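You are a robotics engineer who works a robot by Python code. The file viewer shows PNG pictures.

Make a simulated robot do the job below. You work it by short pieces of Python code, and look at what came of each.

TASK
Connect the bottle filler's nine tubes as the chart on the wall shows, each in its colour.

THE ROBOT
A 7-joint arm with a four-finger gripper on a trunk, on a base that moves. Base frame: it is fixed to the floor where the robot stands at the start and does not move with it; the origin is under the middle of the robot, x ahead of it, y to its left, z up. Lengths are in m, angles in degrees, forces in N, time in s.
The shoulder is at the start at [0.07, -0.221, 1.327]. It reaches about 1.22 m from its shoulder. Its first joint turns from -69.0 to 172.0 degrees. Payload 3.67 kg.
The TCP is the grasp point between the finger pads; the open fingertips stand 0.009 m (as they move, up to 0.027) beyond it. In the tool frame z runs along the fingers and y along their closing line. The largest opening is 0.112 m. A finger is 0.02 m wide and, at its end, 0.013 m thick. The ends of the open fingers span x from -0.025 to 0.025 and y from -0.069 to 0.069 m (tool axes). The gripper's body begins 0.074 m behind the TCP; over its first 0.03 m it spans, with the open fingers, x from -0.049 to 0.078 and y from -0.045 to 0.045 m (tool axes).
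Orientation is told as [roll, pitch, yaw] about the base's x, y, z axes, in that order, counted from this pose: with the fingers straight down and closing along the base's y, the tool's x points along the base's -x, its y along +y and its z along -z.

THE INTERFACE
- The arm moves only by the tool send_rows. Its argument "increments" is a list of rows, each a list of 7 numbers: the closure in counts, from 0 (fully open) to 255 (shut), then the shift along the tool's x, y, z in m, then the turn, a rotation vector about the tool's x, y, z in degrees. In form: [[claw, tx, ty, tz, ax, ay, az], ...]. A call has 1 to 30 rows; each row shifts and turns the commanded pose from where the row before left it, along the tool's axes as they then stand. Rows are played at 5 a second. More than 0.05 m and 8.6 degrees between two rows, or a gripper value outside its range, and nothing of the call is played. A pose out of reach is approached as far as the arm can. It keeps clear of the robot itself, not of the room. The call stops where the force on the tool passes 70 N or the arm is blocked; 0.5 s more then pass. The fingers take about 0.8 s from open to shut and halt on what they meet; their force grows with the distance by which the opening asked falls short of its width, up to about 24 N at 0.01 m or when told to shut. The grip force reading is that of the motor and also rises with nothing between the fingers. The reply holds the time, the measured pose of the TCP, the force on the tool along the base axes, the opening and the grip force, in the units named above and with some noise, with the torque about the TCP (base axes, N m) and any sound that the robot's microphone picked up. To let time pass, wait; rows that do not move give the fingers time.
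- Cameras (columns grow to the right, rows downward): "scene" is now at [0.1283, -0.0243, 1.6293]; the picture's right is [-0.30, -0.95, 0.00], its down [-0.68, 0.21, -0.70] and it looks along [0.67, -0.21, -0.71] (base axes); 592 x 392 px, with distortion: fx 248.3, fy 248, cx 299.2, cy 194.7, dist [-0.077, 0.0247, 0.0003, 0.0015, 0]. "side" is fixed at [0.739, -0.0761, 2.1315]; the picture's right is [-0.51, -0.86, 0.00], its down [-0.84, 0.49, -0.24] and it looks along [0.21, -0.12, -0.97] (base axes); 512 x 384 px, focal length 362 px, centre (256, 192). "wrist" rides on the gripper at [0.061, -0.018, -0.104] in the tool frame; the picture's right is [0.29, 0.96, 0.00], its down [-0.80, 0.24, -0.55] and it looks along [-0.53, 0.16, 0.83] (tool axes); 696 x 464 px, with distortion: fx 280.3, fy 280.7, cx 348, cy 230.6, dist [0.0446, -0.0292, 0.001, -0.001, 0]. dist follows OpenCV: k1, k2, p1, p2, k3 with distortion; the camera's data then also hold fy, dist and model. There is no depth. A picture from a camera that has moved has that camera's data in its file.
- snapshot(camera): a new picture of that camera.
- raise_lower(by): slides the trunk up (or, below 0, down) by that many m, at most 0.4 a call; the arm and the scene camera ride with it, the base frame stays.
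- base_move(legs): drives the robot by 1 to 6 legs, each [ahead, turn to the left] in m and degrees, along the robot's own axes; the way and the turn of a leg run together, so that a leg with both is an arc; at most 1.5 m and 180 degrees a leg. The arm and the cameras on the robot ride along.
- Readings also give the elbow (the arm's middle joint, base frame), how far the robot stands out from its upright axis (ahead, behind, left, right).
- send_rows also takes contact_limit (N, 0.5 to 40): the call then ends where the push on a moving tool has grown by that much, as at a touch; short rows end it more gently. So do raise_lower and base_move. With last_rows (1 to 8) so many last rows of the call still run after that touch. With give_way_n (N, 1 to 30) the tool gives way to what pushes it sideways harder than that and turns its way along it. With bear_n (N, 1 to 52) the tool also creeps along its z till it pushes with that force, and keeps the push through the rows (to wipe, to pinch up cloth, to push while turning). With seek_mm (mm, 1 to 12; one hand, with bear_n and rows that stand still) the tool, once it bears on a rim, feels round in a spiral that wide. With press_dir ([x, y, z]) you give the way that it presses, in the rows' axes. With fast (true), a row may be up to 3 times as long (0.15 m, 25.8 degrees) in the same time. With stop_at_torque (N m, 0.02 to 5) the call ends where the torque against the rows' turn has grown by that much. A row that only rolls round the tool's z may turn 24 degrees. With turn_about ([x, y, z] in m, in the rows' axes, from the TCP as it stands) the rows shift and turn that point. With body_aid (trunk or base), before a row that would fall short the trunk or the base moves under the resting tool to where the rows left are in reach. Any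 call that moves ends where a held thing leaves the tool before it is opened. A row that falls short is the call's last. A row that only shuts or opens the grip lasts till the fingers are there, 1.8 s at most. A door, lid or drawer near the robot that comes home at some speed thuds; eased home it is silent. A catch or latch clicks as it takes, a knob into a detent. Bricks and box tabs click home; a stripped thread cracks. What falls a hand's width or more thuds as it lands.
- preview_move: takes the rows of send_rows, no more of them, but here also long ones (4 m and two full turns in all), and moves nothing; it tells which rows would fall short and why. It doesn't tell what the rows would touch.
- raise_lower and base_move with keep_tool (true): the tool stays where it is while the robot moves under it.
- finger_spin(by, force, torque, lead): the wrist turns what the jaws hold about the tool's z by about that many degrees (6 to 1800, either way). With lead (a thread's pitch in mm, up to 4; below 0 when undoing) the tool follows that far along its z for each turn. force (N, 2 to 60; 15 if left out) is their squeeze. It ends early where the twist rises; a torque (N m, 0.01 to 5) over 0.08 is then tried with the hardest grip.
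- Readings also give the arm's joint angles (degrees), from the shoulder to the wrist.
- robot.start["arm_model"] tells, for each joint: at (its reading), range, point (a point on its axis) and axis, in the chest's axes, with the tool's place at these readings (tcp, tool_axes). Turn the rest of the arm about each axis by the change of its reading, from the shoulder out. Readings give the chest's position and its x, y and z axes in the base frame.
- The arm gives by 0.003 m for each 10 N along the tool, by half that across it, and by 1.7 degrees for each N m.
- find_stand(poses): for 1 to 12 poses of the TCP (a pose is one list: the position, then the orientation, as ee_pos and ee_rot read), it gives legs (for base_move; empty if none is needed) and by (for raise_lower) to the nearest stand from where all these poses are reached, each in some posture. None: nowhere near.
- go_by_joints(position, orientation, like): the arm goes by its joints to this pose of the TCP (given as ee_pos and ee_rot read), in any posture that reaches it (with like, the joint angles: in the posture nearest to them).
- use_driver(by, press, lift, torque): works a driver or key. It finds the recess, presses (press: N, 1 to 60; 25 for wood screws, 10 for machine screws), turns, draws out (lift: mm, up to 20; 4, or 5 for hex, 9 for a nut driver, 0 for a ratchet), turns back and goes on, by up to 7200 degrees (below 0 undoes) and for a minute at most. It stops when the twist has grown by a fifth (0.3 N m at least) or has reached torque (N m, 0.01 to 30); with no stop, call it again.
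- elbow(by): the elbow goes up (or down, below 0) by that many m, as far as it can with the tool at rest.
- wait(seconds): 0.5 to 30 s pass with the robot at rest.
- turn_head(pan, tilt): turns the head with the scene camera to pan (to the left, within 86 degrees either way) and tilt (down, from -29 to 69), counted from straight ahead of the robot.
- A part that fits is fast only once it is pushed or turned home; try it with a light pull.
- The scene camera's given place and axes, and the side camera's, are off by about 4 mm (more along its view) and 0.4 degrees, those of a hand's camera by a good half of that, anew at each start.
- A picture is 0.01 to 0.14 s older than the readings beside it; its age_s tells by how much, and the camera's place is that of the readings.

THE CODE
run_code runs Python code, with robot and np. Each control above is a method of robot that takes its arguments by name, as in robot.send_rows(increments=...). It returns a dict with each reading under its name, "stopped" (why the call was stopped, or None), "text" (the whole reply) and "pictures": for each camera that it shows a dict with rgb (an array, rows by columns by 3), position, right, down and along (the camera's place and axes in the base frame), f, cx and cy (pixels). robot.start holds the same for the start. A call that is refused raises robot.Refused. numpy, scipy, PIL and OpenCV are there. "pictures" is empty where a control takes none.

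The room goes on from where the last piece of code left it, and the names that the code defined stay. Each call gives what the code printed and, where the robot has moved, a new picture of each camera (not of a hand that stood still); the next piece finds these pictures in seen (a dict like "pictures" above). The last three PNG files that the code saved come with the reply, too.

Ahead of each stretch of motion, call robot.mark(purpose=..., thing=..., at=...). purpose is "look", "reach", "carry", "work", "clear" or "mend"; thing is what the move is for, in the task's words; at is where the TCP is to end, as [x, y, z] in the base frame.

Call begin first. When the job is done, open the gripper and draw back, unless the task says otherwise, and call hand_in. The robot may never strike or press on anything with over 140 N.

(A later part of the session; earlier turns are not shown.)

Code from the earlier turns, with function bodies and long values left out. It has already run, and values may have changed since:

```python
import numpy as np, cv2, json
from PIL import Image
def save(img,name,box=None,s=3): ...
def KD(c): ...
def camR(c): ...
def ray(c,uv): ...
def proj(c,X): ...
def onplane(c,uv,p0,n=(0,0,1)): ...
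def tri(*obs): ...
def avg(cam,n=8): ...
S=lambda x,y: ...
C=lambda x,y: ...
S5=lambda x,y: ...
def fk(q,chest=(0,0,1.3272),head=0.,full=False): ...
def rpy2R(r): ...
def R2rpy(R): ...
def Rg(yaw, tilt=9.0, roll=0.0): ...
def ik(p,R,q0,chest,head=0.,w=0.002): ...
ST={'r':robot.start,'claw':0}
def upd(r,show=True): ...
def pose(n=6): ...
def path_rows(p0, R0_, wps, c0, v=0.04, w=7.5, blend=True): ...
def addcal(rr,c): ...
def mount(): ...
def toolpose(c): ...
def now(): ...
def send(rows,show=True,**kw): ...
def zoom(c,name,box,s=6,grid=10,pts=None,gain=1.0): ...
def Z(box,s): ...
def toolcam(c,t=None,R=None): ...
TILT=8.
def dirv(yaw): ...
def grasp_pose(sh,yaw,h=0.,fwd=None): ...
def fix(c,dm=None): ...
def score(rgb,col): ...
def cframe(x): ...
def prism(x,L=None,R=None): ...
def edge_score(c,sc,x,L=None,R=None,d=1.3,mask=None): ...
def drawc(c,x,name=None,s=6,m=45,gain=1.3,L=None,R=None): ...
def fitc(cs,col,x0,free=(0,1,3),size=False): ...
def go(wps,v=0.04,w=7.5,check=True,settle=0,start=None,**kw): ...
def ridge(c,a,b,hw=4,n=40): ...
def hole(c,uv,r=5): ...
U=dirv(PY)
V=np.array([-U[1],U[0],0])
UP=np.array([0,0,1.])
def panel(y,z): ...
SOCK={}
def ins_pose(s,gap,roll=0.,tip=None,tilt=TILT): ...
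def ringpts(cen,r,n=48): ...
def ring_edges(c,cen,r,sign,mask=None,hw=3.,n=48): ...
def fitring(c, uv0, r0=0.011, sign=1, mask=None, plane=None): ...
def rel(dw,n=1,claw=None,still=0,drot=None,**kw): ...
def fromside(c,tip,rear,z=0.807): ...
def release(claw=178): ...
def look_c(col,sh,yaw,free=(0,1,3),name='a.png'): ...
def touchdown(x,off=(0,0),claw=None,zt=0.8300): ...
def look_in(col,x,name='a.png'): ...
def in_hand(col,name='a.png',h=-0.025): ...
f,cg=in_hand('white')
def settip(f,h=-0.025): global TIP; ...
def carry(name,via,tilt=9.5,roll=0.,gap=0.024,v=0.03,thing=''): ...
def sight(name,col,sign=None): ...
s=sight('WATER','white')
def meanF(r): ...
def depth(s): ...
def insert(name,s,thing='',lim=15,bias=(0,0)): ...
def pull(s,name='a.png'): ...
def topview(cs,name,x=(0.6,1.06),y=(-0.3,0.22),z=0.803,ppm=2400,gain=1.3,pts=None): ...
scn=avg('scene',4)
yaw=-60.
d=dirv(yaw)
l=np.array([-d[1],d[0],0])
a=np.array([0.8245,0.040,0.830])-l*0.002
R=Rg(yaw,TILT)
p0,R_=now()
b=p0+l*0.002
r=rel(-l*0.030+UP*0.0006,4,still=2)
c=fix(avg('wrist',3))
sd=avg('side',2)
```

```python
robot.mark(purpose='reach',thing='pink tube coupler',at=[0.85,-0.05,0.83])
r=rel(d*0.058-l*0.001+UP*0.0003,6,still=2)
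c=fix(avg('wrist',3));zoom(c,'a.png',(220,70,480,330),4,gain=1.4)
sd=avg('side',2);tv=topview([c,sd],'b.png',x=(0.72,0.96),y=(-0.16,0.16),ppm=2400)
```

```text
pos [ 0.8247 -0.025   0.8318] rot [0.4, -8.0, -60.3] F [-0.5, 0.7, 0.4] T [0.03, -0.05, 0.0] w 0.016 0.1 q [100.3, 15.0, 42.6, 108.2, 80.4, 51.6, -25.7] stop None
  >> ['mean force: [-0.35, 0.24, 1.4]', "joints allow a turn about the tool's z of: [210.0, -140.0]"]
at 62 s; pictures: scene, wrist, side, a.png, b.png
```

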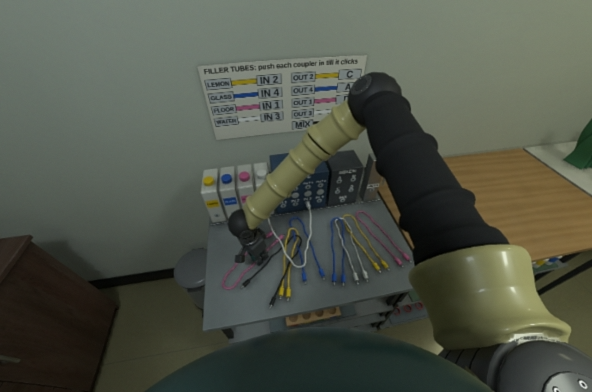

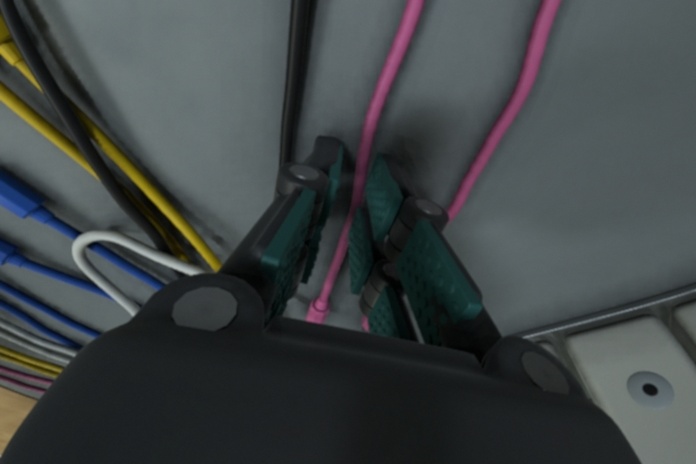

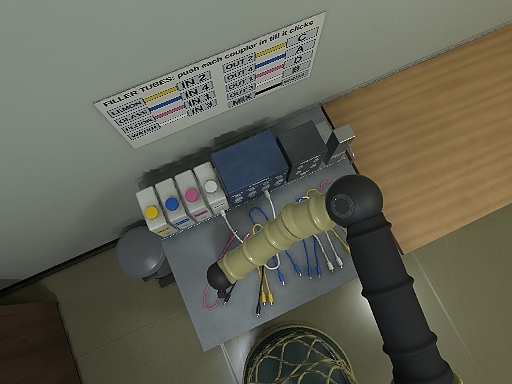

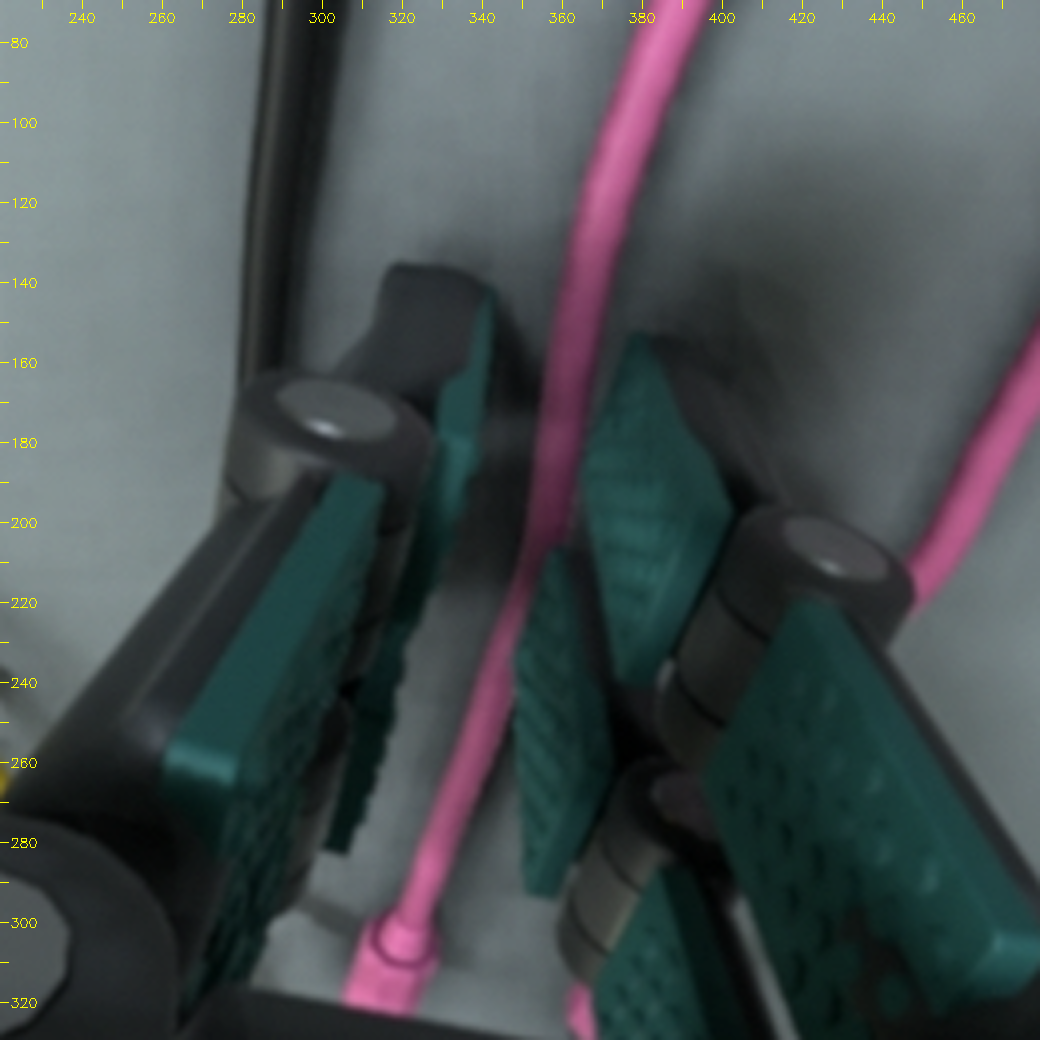

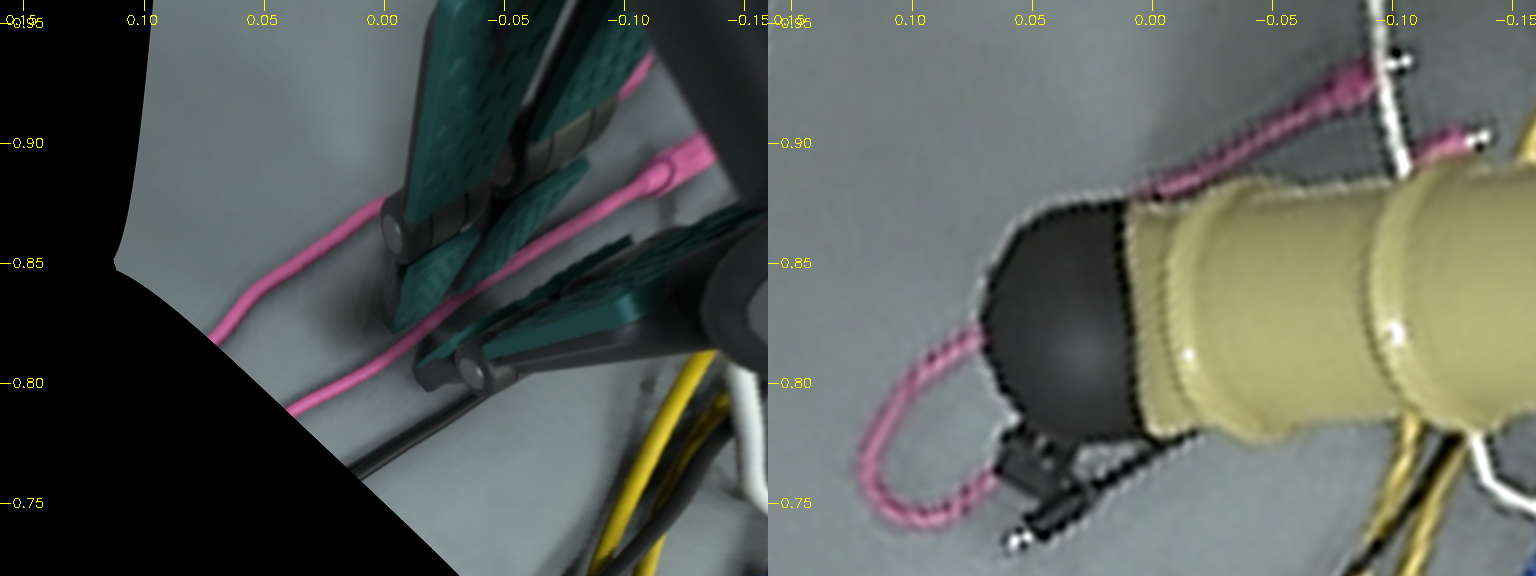

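```python
robot.mark(purpose='mend',thing='pink tube, out from under the white tube',at=[0.793,0.032,0.831])
r=send([[255,0,0,0,0,0,0]])
r=rel(-d*0.066,5,still=1)
r=send([[185,0,0,0,0,0,0]],show=False)
c=fix(avg('wrist',3));zoom(c,'a.png',(220,70,480,330),4,gain=1.4)
sd=avg('side',2);tv=topview([c,sd],'b.png',x=(0.72,0.96),y=(-0.16,0.16),ppm=2400)
```

```text
pos [ 0.8248 -0.0253  0.8319] rot [0.4, -8.0, -60.0] F [0.1, -0.6, 0.8] T [0.04, 0.03, 0.02] w 0.0051 23.8 q [100.4, 15.0, 42.6, 108.2, 80.4, 51.6, -25.8] stop None
  >> ['mean force: [0.02, 0.41, 0.92]', "joints allow a turn about the tool's z of: [210.0, -140.0]"]
pos [0.7924 0.0314 0.8316] rot [0.3, -8.1, -60.3] F [0.1, -0.5, 1.1] T [-0.02, -0.01, 0.02] w 0.0048 23.7 q [99.3, 9.7, 44.8, 108.7, 80.4, 53.3, -19.8] stop None
  >> ["joints allow a turn about the tool's z of: [200.0, -150.0]"]
at 65 s; pictures: scene, wrist, side, a.png, b.png
```

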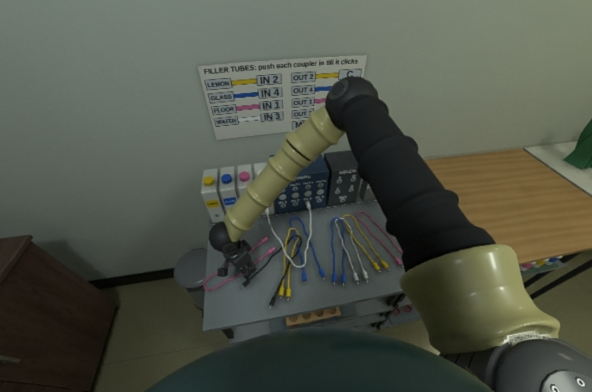

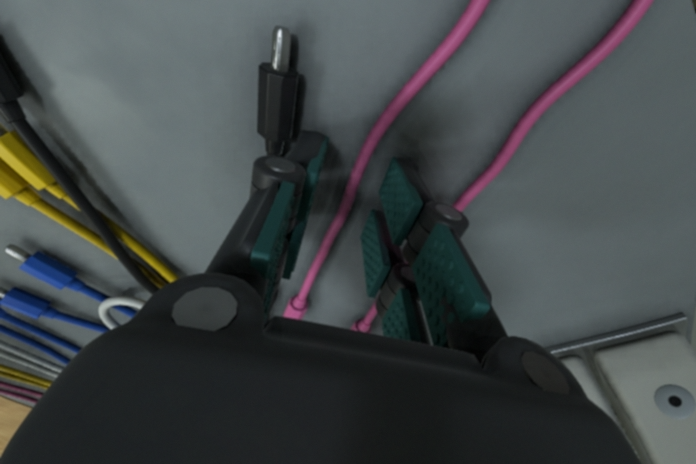

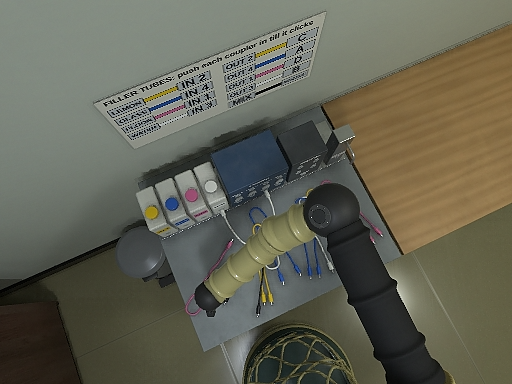

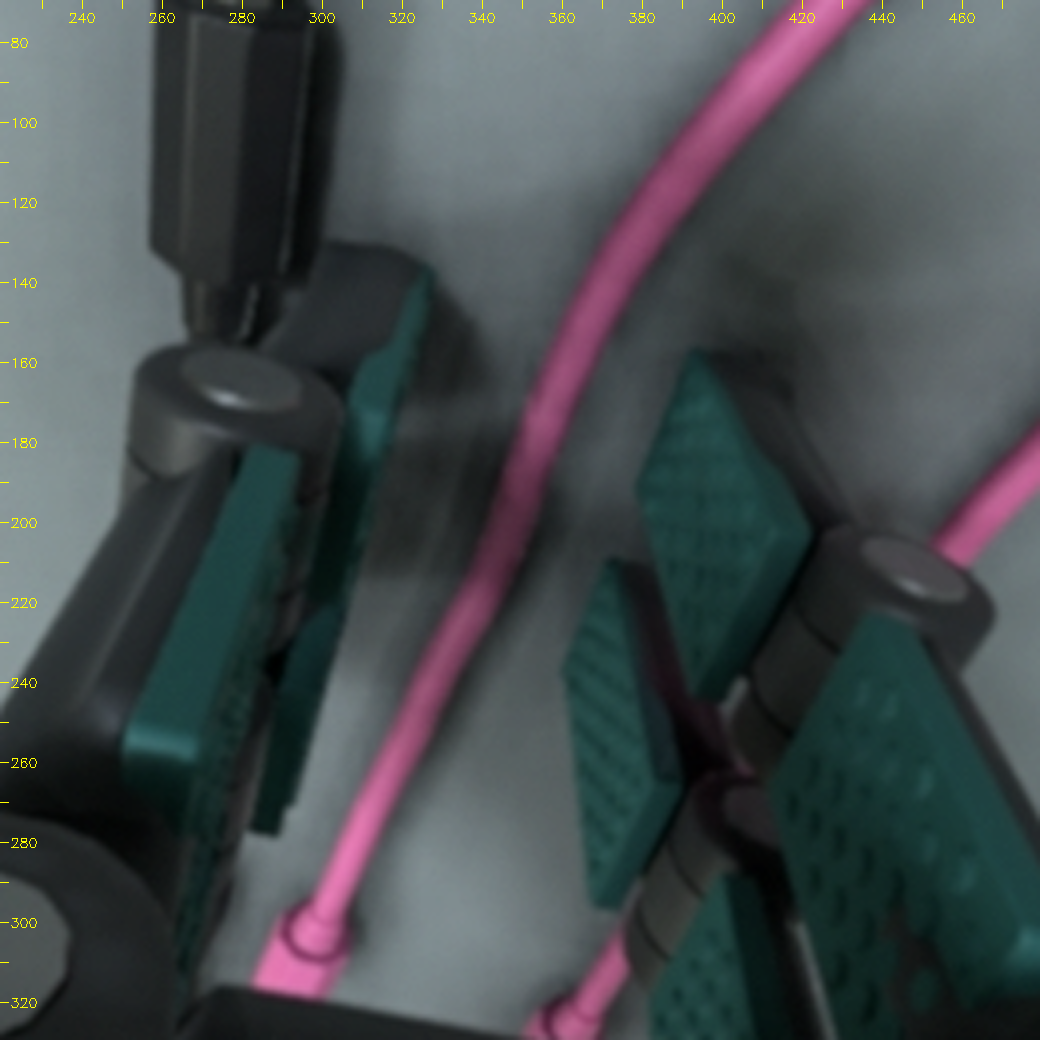

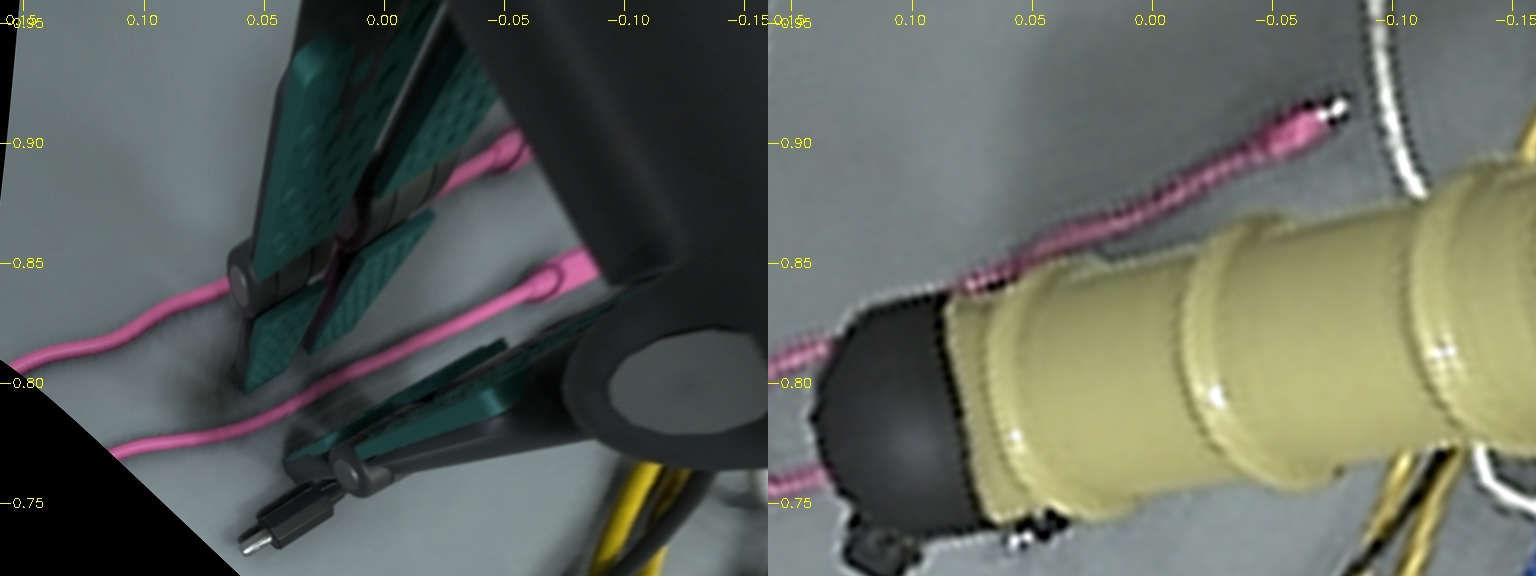

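```python
def hover(sh,yaw,via=(),claw=180,h=0.035,thing='',v=0.035,pre=()):
    p,R=grasp_pose(sh,yaw,h)
    robot.mark(purpose='reach',thing=thing+' tube coupler',at=[float(a) for a in grasp_pose(sh,yaw)[0]])
    return go(list(pre)+[(np.array(a,float),R if y is None else Rg(y,TILT),claw) for a,y in via]+[(p,R,claw)],v=v,settle=2)
p0,R_=now();sh,yaw=np.array([0.9095,-0.069,0.807]),-62.
hover(sh,yaw,pre=[(p0+UP*0.025,R_,183)],thing='pink',v=0.025)
x,c=look_c('pink',sh,yaw)
```

```text
pos [ 0.8921 -0.0336  0.8665] rot [-0.2, -7.9, -61.9] F [-0.6, -0.1, -0.9] T [0.0, 0.0, -0.01] w 0.0318 0.1 q [101.7, 16.5, 45.1, 101.5, 88.6, 53.9, -35.8] stop None
  >> ['mean force: [-0.04, 0.3, -0.13]', "joints allow a turn about the tool's z of: [210.0, -130.0]"]
  at [ 0.8913 -0.0343  0.8653] err mm [0.1 0.3 0.1] deg [-0.16  0.18 -0.  ]
fit [  0.9081  -0.0717   0.8062 -63.6458   0.       0.    ] 0.518 free [  0.9073  -0.0704   0.8083 -63.5472   0.      -6.4758] 0.531
at 67 s; pictures: scene, wrist, side, a.png
```

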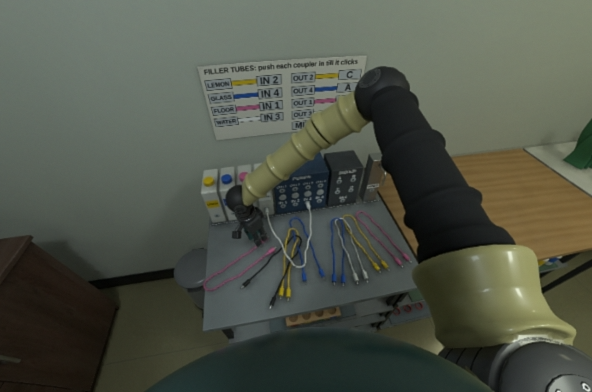

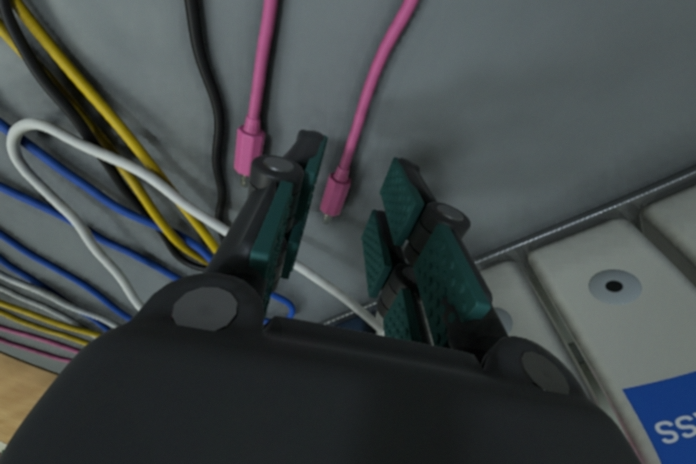

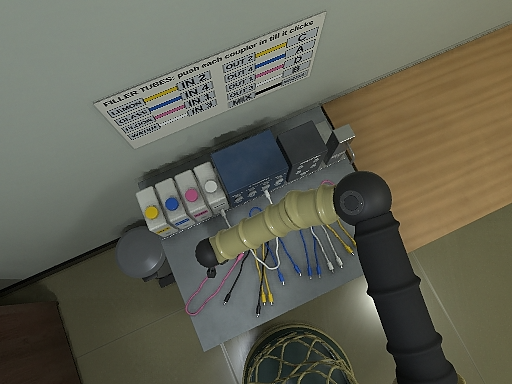

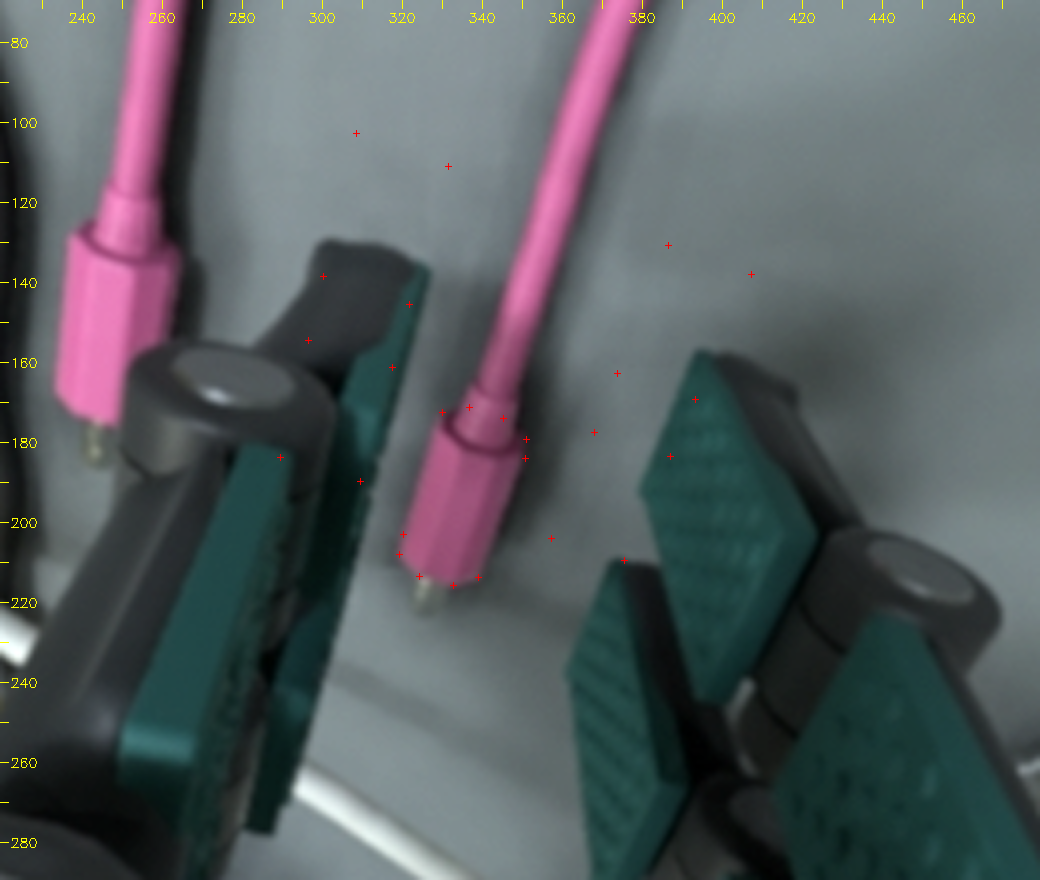

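```python
def grab(col,x,off=(0,0),claw=None):
    r=touchdown(x,off,claw)
    p0,R_=now();t=R_.T@(UP*0.0003)
    r=send([[255]+[float(a) for a in t]+[0,0,0],[255,0,0,0,0,0,0]],show=False);print('width',r['width'],r['finger_force'],'z',p0[2],r['ee_pos'][2])
    f,c=in_hand(col,'g.png');settip(f)
    return f,r['width'],c
f,w,cg=grab('pink',x)
if 0.0132<w<0.0155 and 0.033<f<0.044:
    carry('FLOOR',[([0.91,-0.03,0.89],-30)],thing='pink');s=sight('FLOOR','pink')
```

```text
at [ 0.891  -0.0362  0.838 ] err mm [0.1 0.5 1. ] deg [ 0.14 -0.37  0.35]
pos [ 0.8904 -0.0368  0.83  ] rot [0.4, -7.9, -63.2] F [0.7, 0.4, 1.3] T [0.01, 0.02, -0.01] w 0.0318 0.1 q [99.0, 15.9, 43.8, 99.9, 86.0, 51.9, -33.4] stop stopped in row 7: the force on the tool changed by as much as was asked; the commanded pose now lies on the row's line, as far along as the tool got
  >> ["joints allow a turn about the tool's z of: [210.0, -130.0]", "stopped in row 7: the force on the tool changed by as much as was asked; the commanded pose now lies on the row's line, as far along as the tool got"]
  at [ 0.8908 -0.0377  0.8313] err mm [ 0.  -0.9  6.3] deg [ 0.14 -0.29  0.46]
width 0.0139 23.7 z 0.8312634412185402 0.8312
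shoulder fwd mm 38.6
pos [ 0.9515 -0.0235  0.8773] rot [-0.3, -9.4, -6.9] F [0.0, -0.1, 0.3] T [0.0, -0.02, -0.01] w 0.0139 23.7 q [102.1, 16.9, 45.1, 97.1, 86.3, 47.3, -92.6] stop None
  >> ['mean force: [-0.07, 0.01, -0.34]', "joints allow a turn about the tool's z of: [270.0, -80.0]"]
  at [ 0.9525 -0.0245  0.8755] err mm [ 0.1  0.  -1.2] deg [-0.27  0.   -0.37]
shoulder fwd mm 38.6
FLOOR seen [ 1.0283 -0.032   0.8531] r 11.31 24 vs stored [1.5 0.1] tip-socket [-23.9  -1.9  -1.2]
at 74 s; pictures: scene, wrist, side, g.png, a.png
```

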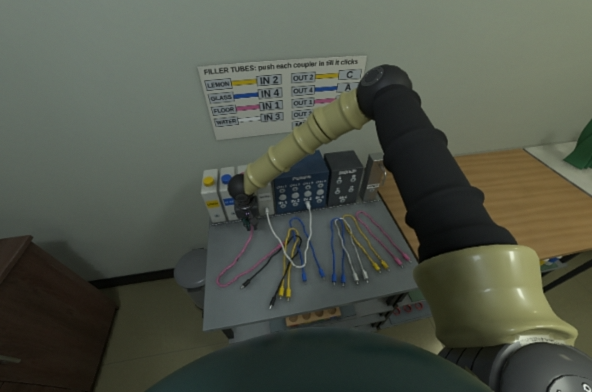

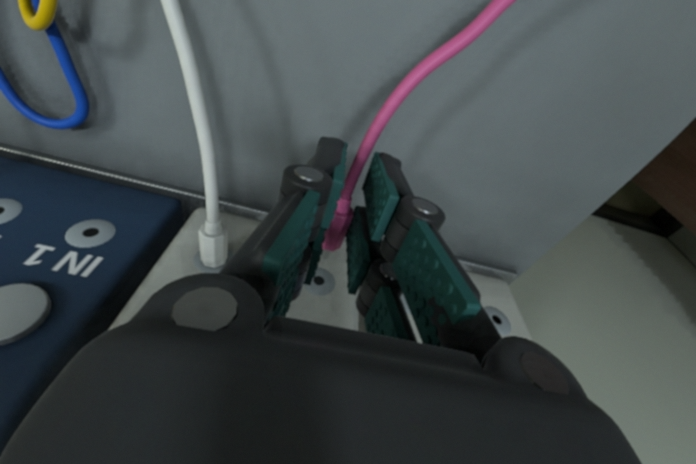

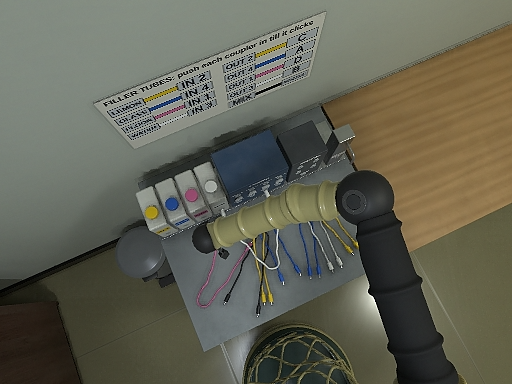

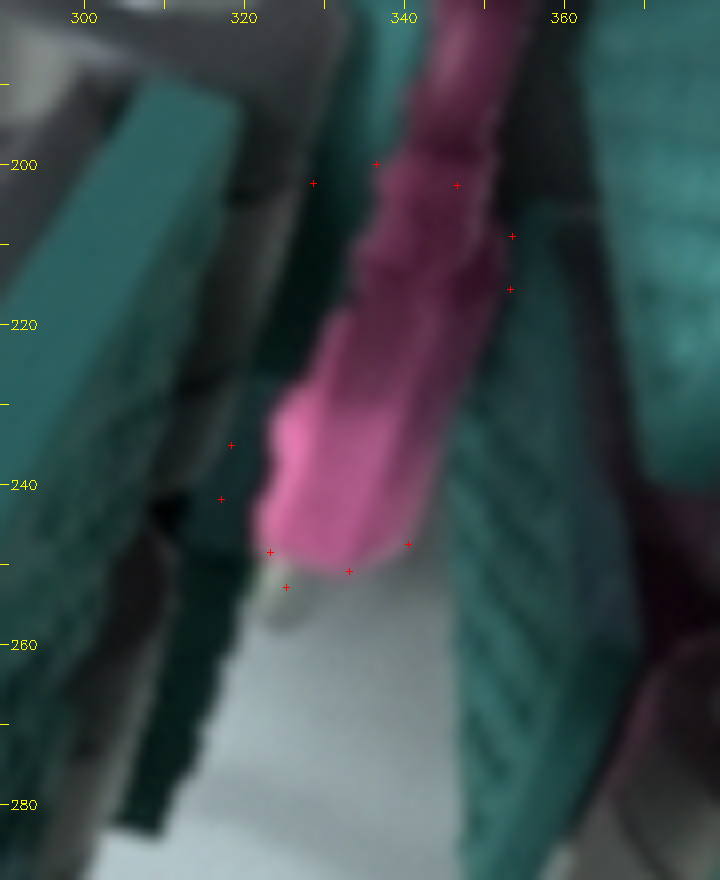

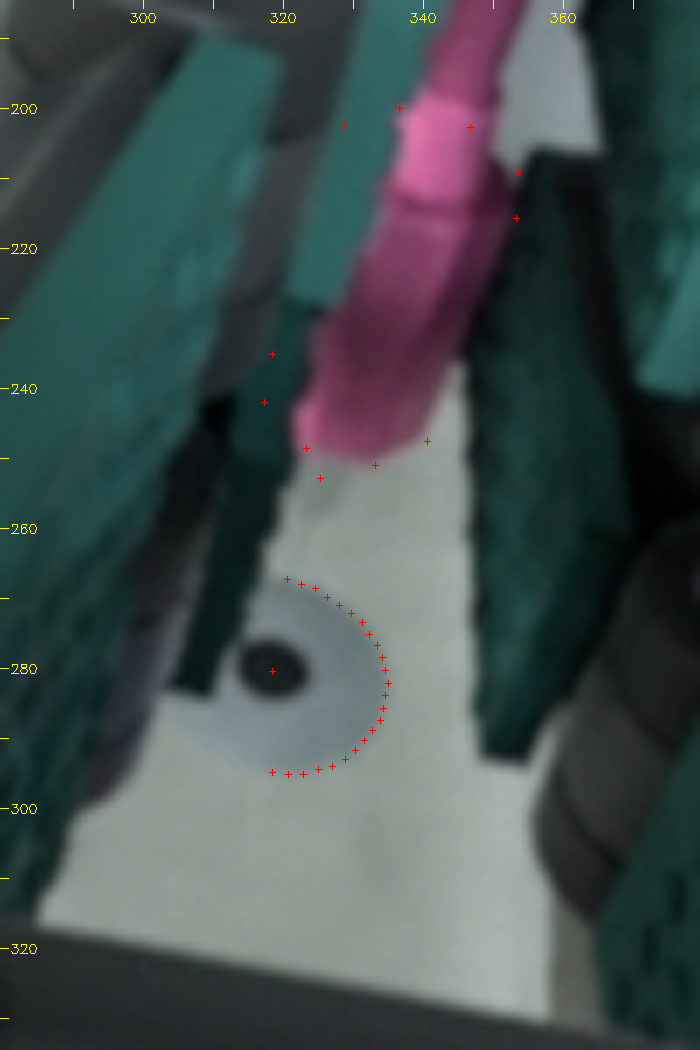

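```python
def pull(s,name='a.png'):
    r=rel(-U*0.003,1,still=3,show=False);F=meanF(r)
    print('pull',F@np.c_[U,V,UP],'depth',depth(s),[l for l in r['text'].split('\n') if 'heard' in l])
    if name: zoom(avg('wrist',3),name,(290,200,370,290),6,gain=1.8)
    return F@U
r=insert('FLOOR',s,'pink')
if 'snap' in r['text']: pull(s)
sd=avg('side',2);scn=avg('scene',4)
tv=topview([sd,scn],'b.png',x=(0.6,1.06),y=(-0.35,0.22),ppm=1400)
```

```text
pos [ 0.9897 -0.0256  0.8786] rot [-0.3, -8.9, -6.8] F [-14.2, 0.6, -0.1] T [-0.03, 0.29, -0.06] w 0.0139 24.3 q [100.5, 16.5, 46.4, 91.0, 90.9, 48.3, -99.7] stop None
  >> ["joints allow a turn about the tool's z of: [270.0, -70.0]", 'heard: snap']
depth [14.   0.7  0.2]
pull [-5.7602 -0.2437 -1.58  ] depth [14.   0.7  0.2] []
at 79 s; pictures: scene, wrist, side, a.png, b.png
```

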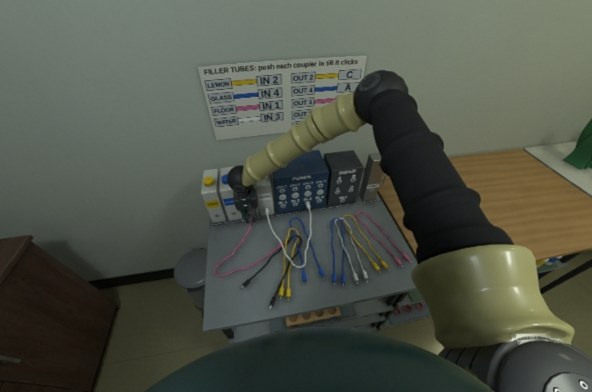

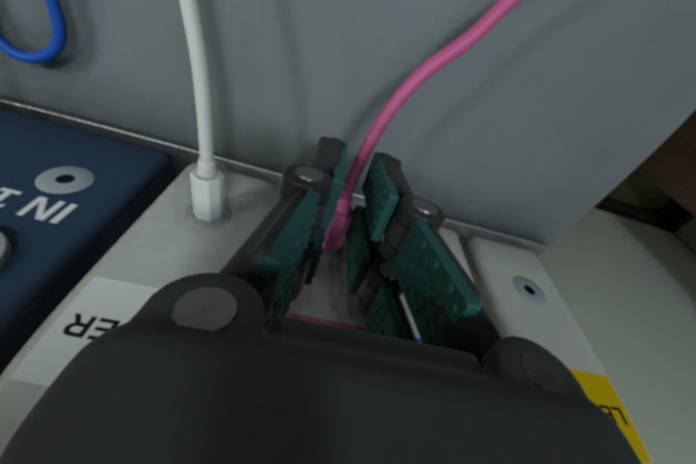

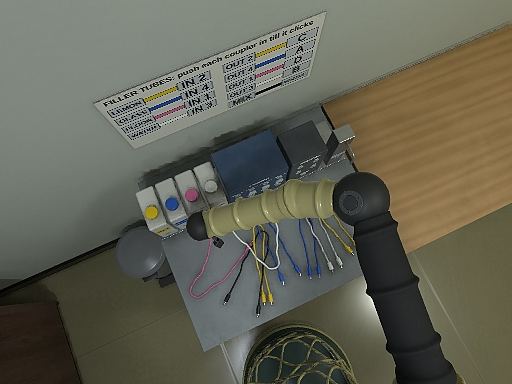

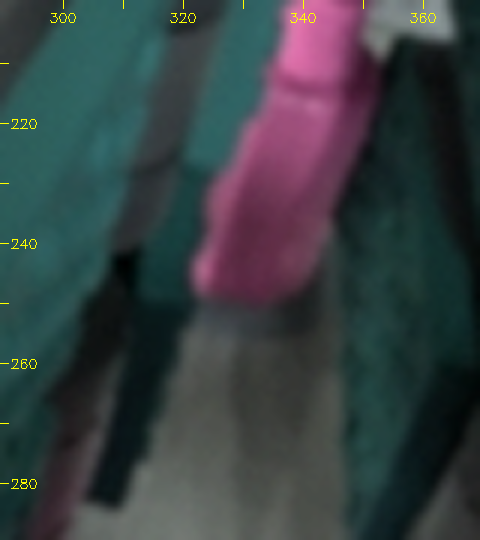

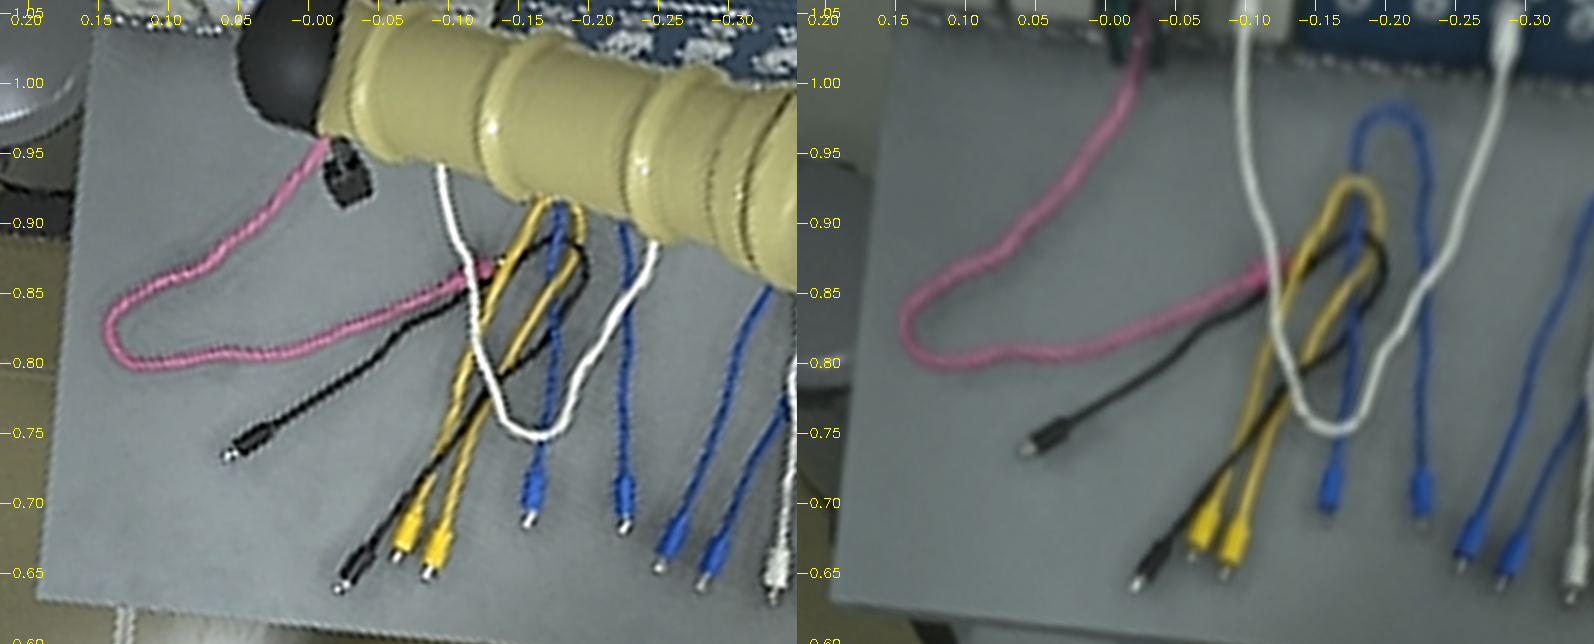

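```python
def pull(s,name='a.png'):
    F=meanF(ST['r'])@U
    for i in range(3):
        r=rel(-U*((4.2-F)/3000+(0.0005 if i==0 else 0)),1,still=3,show=False);F3=meanF(r);F=F3@U
        print('pull',F3@np.c_[U,V,UP],'depth',depth(s),[l for l in r['text'].split('\n') if 'heard' in l])
        if F>2.5 or depth(s)[0]<10.5: break
    if name: zoom(avg('wrist',3),name,(290,200,370,290),6,gain=1.8)
    return F
F=pull(s,None);SOCK['FLOOR']=(SOCK['FLOOR']+s)/2
assert F>2.5
p0,R_=release()
yaw=-69.;d=dirv(yaw);l=np.array([-d[1],d[0],0])
a=np.array([0.825,-0.027,0.830]);R=Rg(yaw,TILT)
robot.mark(purpose='mend',thing='pink tube, out from under the white tube',at=[float(k) for k in a])
r=go([(p0-U*0.012+UP*0.03,R_,178),(p0-U*0.06+UP*0.05,R_,185),(a+UP*0.045,R,215),(a+UP*0.015,R,215)],v=0.03,settle=2)
c=fix(avg('wrist',3));zoom(c,'a.png',(220,70,480,330),4,gain=1.4)
sd=avg('side',2);tv=topview([c,sd],'b.png',x=(0.72,0.96),y=(-0.16,0.16),ppm=2400)
```

```text
pull [ 1.7285  0.2    -2.19  ] depth [13.   1.5  1.1] []
pull [ 4.2352  0.4598 -2.4   ] depth [13.5  1.5  0.5] []
pos [ 0.822  -0.0284  0.8475] rot [0.1, -8.3, -68.8] F [0.9, -0.2, 0.3] T [-0.02, -0.03, 0.01] w 0.0176 0.0 q [101.5, 15.7, 43.5, 109.0, 83.2, 53.3, -19.1] stop None
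  >> ['mean force: [0.06, 0.43, -0.06]', "joints allow a turn about the tool's z of: [190.0, -150.0]"]
  at [ 0.8232 -0.0286  0.8462] err mm [-1.8 -1.6  1.2] deg [-0.24 -0.15  0.19]
at 85 s; pictures: scene, wrist, side, a.png, b.png
```

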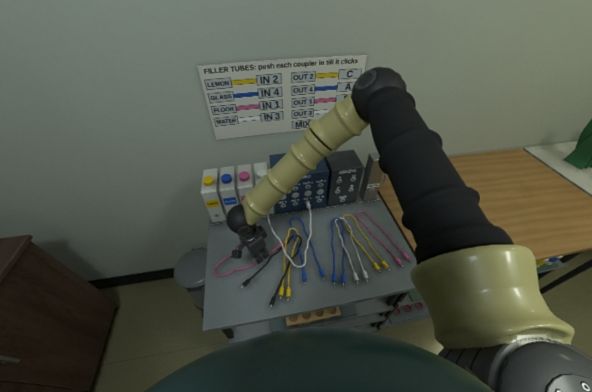

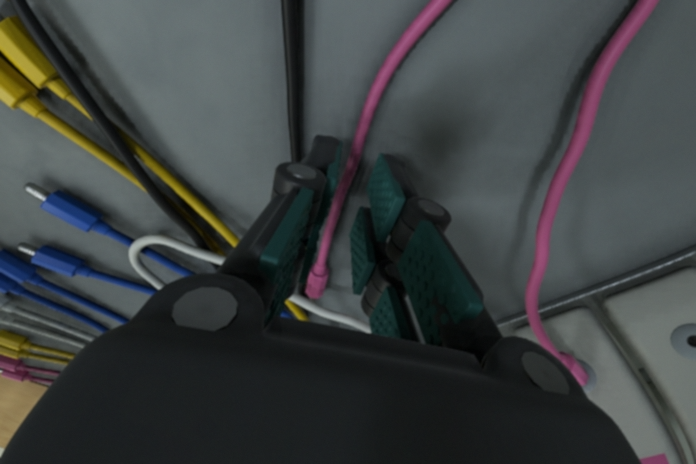

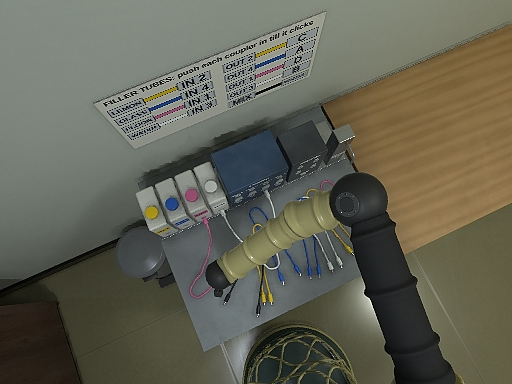

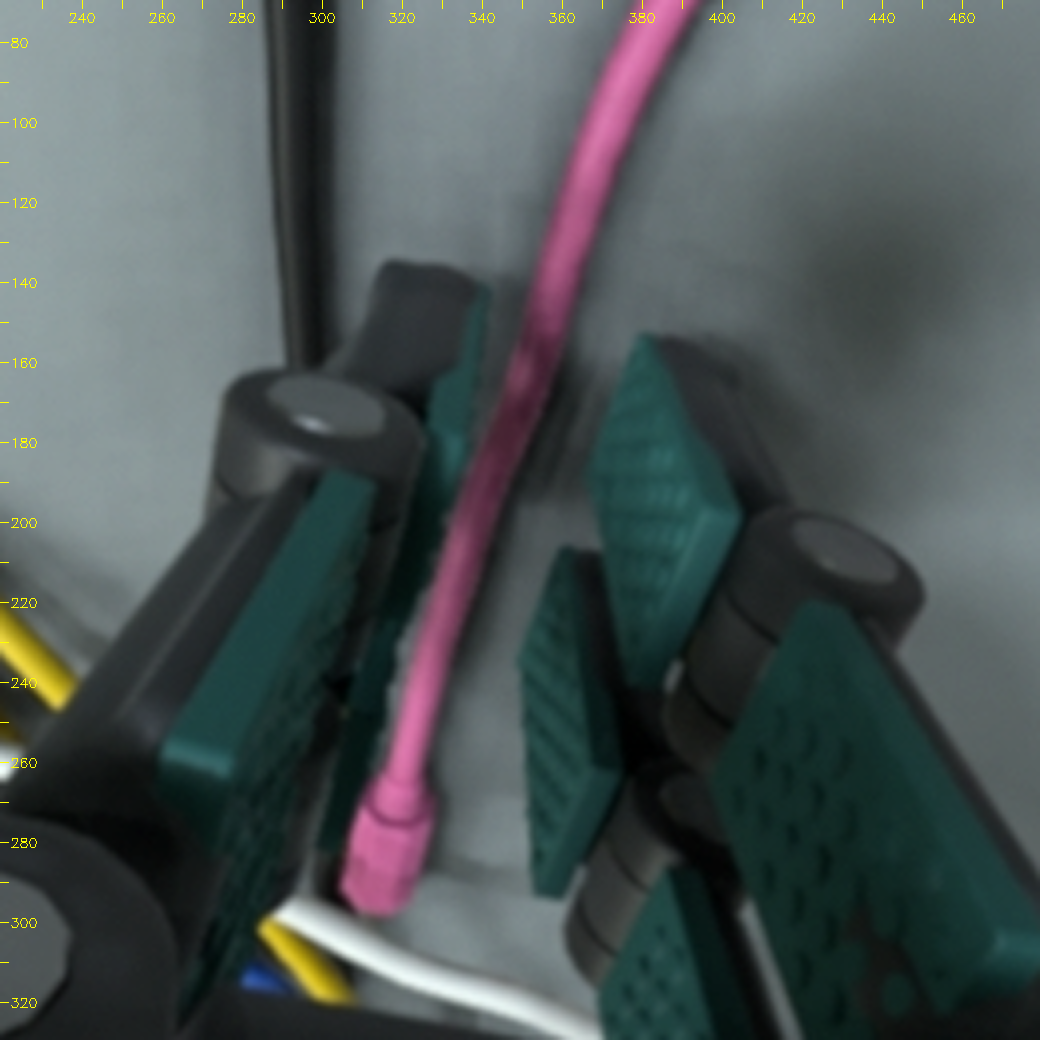

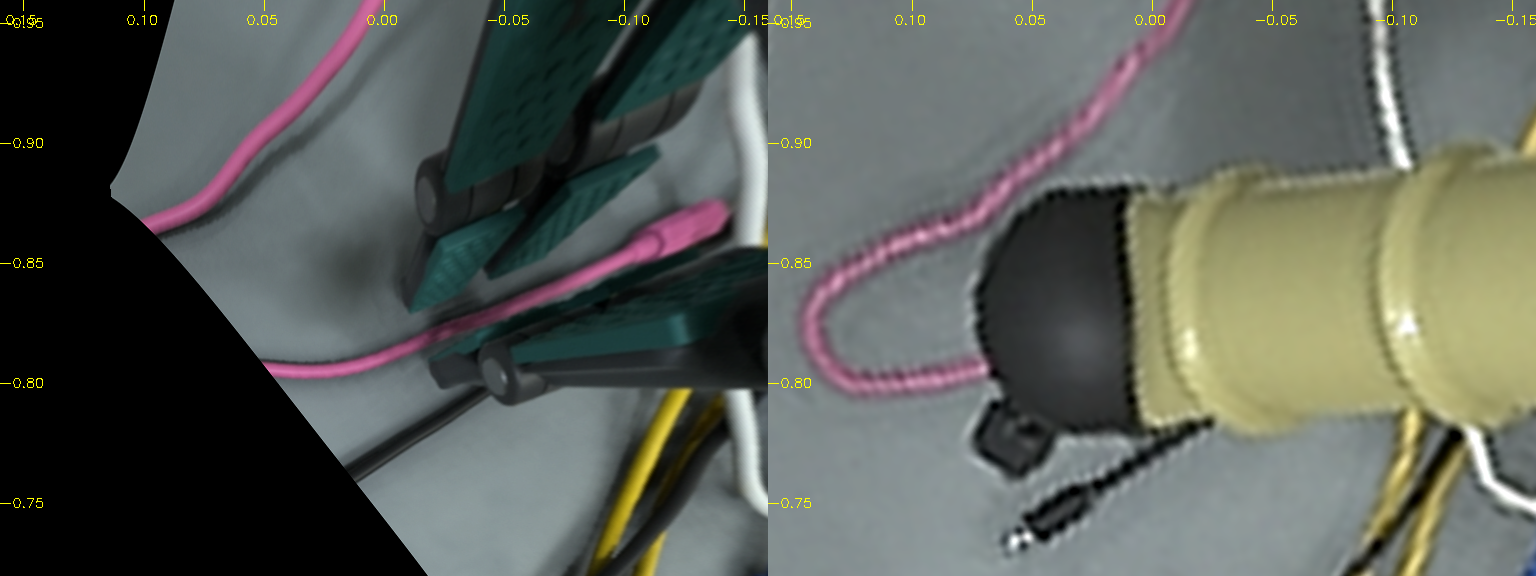

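```python
p0,R_=now();b=p0-l*0.002;b[2]=0.8305
go([(b+UP*0.005,R_,215)],v=0.008,show=False)
r=go([(b-UP*0.004,R_,215)],v=0.002,start=(b+UP*0.005,R_),contact_limit=5)
r=send([[255,0,0,0,0,0,0]])
p0,R_=now()
r=go([(np.array([0.808,0.018,p0[2]+0.001]),Rg(-67,TILT),255),(np.array([0.812,0.042,p0[2]+0.001]),Rg(-60,TILT),255)],v=0.015,w=3,settle=1)
r=send([[183,0,0,0,0,0,0]],show=False)
c=fix(avg('wrist',3));zoom(c,'a.png',(220,70,480,330),4,gain=1.4)
sd=avg('side',2);tv=topview([c,sd],'b.png',x=(0.72,0.96),y=(-0.12,0.2),ppm=2400)
```

```text
at [ 0.8207 -0.03    0.8357] err mm [-0.6 -0.7  0.2] deg [ 0.06 -0.03 -0.01]
pos [ 0.8211 -0.0299  0.8354] rot [0.1, -8.3, -68.8] F [0.0, -0.6, 2.7] T [0.03, 0.01, -0.01] w 0.0176 0.0 q [100.6, 15.5, 43.0, 108.5, 82.2, 52.7, -18.6] stop stopped in row 4: the force on the tool changed by as much as was asked; the commanded pose now lies on the row's line, as far along as the tool got
  >> ["joints allow a turn about the tool's z of: [200.0, -150.0]", "stopped in row 4: the force on the tool changed by as much as was asked; the commanded pose now lies on the row's line, as far along as the tool got"]
  at [ 0.8221 -0.0295  0.8347] err mm [ 0.9 -0.2  8.2] deg [ 0.15 -0.11 -0.07]
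pos [ 0.8213 -0.027   0.8344] rot [0.1, -8.3, -68.8] F [-0.4, -0.1, -0.6] T [0.02, -0.02, 0.03] w 0.0 19.9 q [100.6, 15.4, 43.0, 108.5, 82.2, 52.7, -18.5] stop None
  >> ['mean force: [0.0, -0.48, 0.76]', "joints allow a turn about the tool's z of: [200.0, -150.0]"]
pos [0.8112 0.0417 0.836 ] rot [-0.3, -7.8, -59.8] F [0.5, 0.7, -0.5] T [-0.01, -0.01, -0.02] w 0.0 19.9 q [99.4, 9.1, 45.6, 105.9, 83.8, 53.4, -23.8] stop None
  >> ["joints allow a turn about the tool's z of: [200.0, -140.0]"]
  at [0.8107 0.0401 0.8346] err mm [-1.3 -1.9 -1. ] deg [0.05 0.38 0.14]
at 91 s; pictures: scene, wrist, side, a.png, b.png
```

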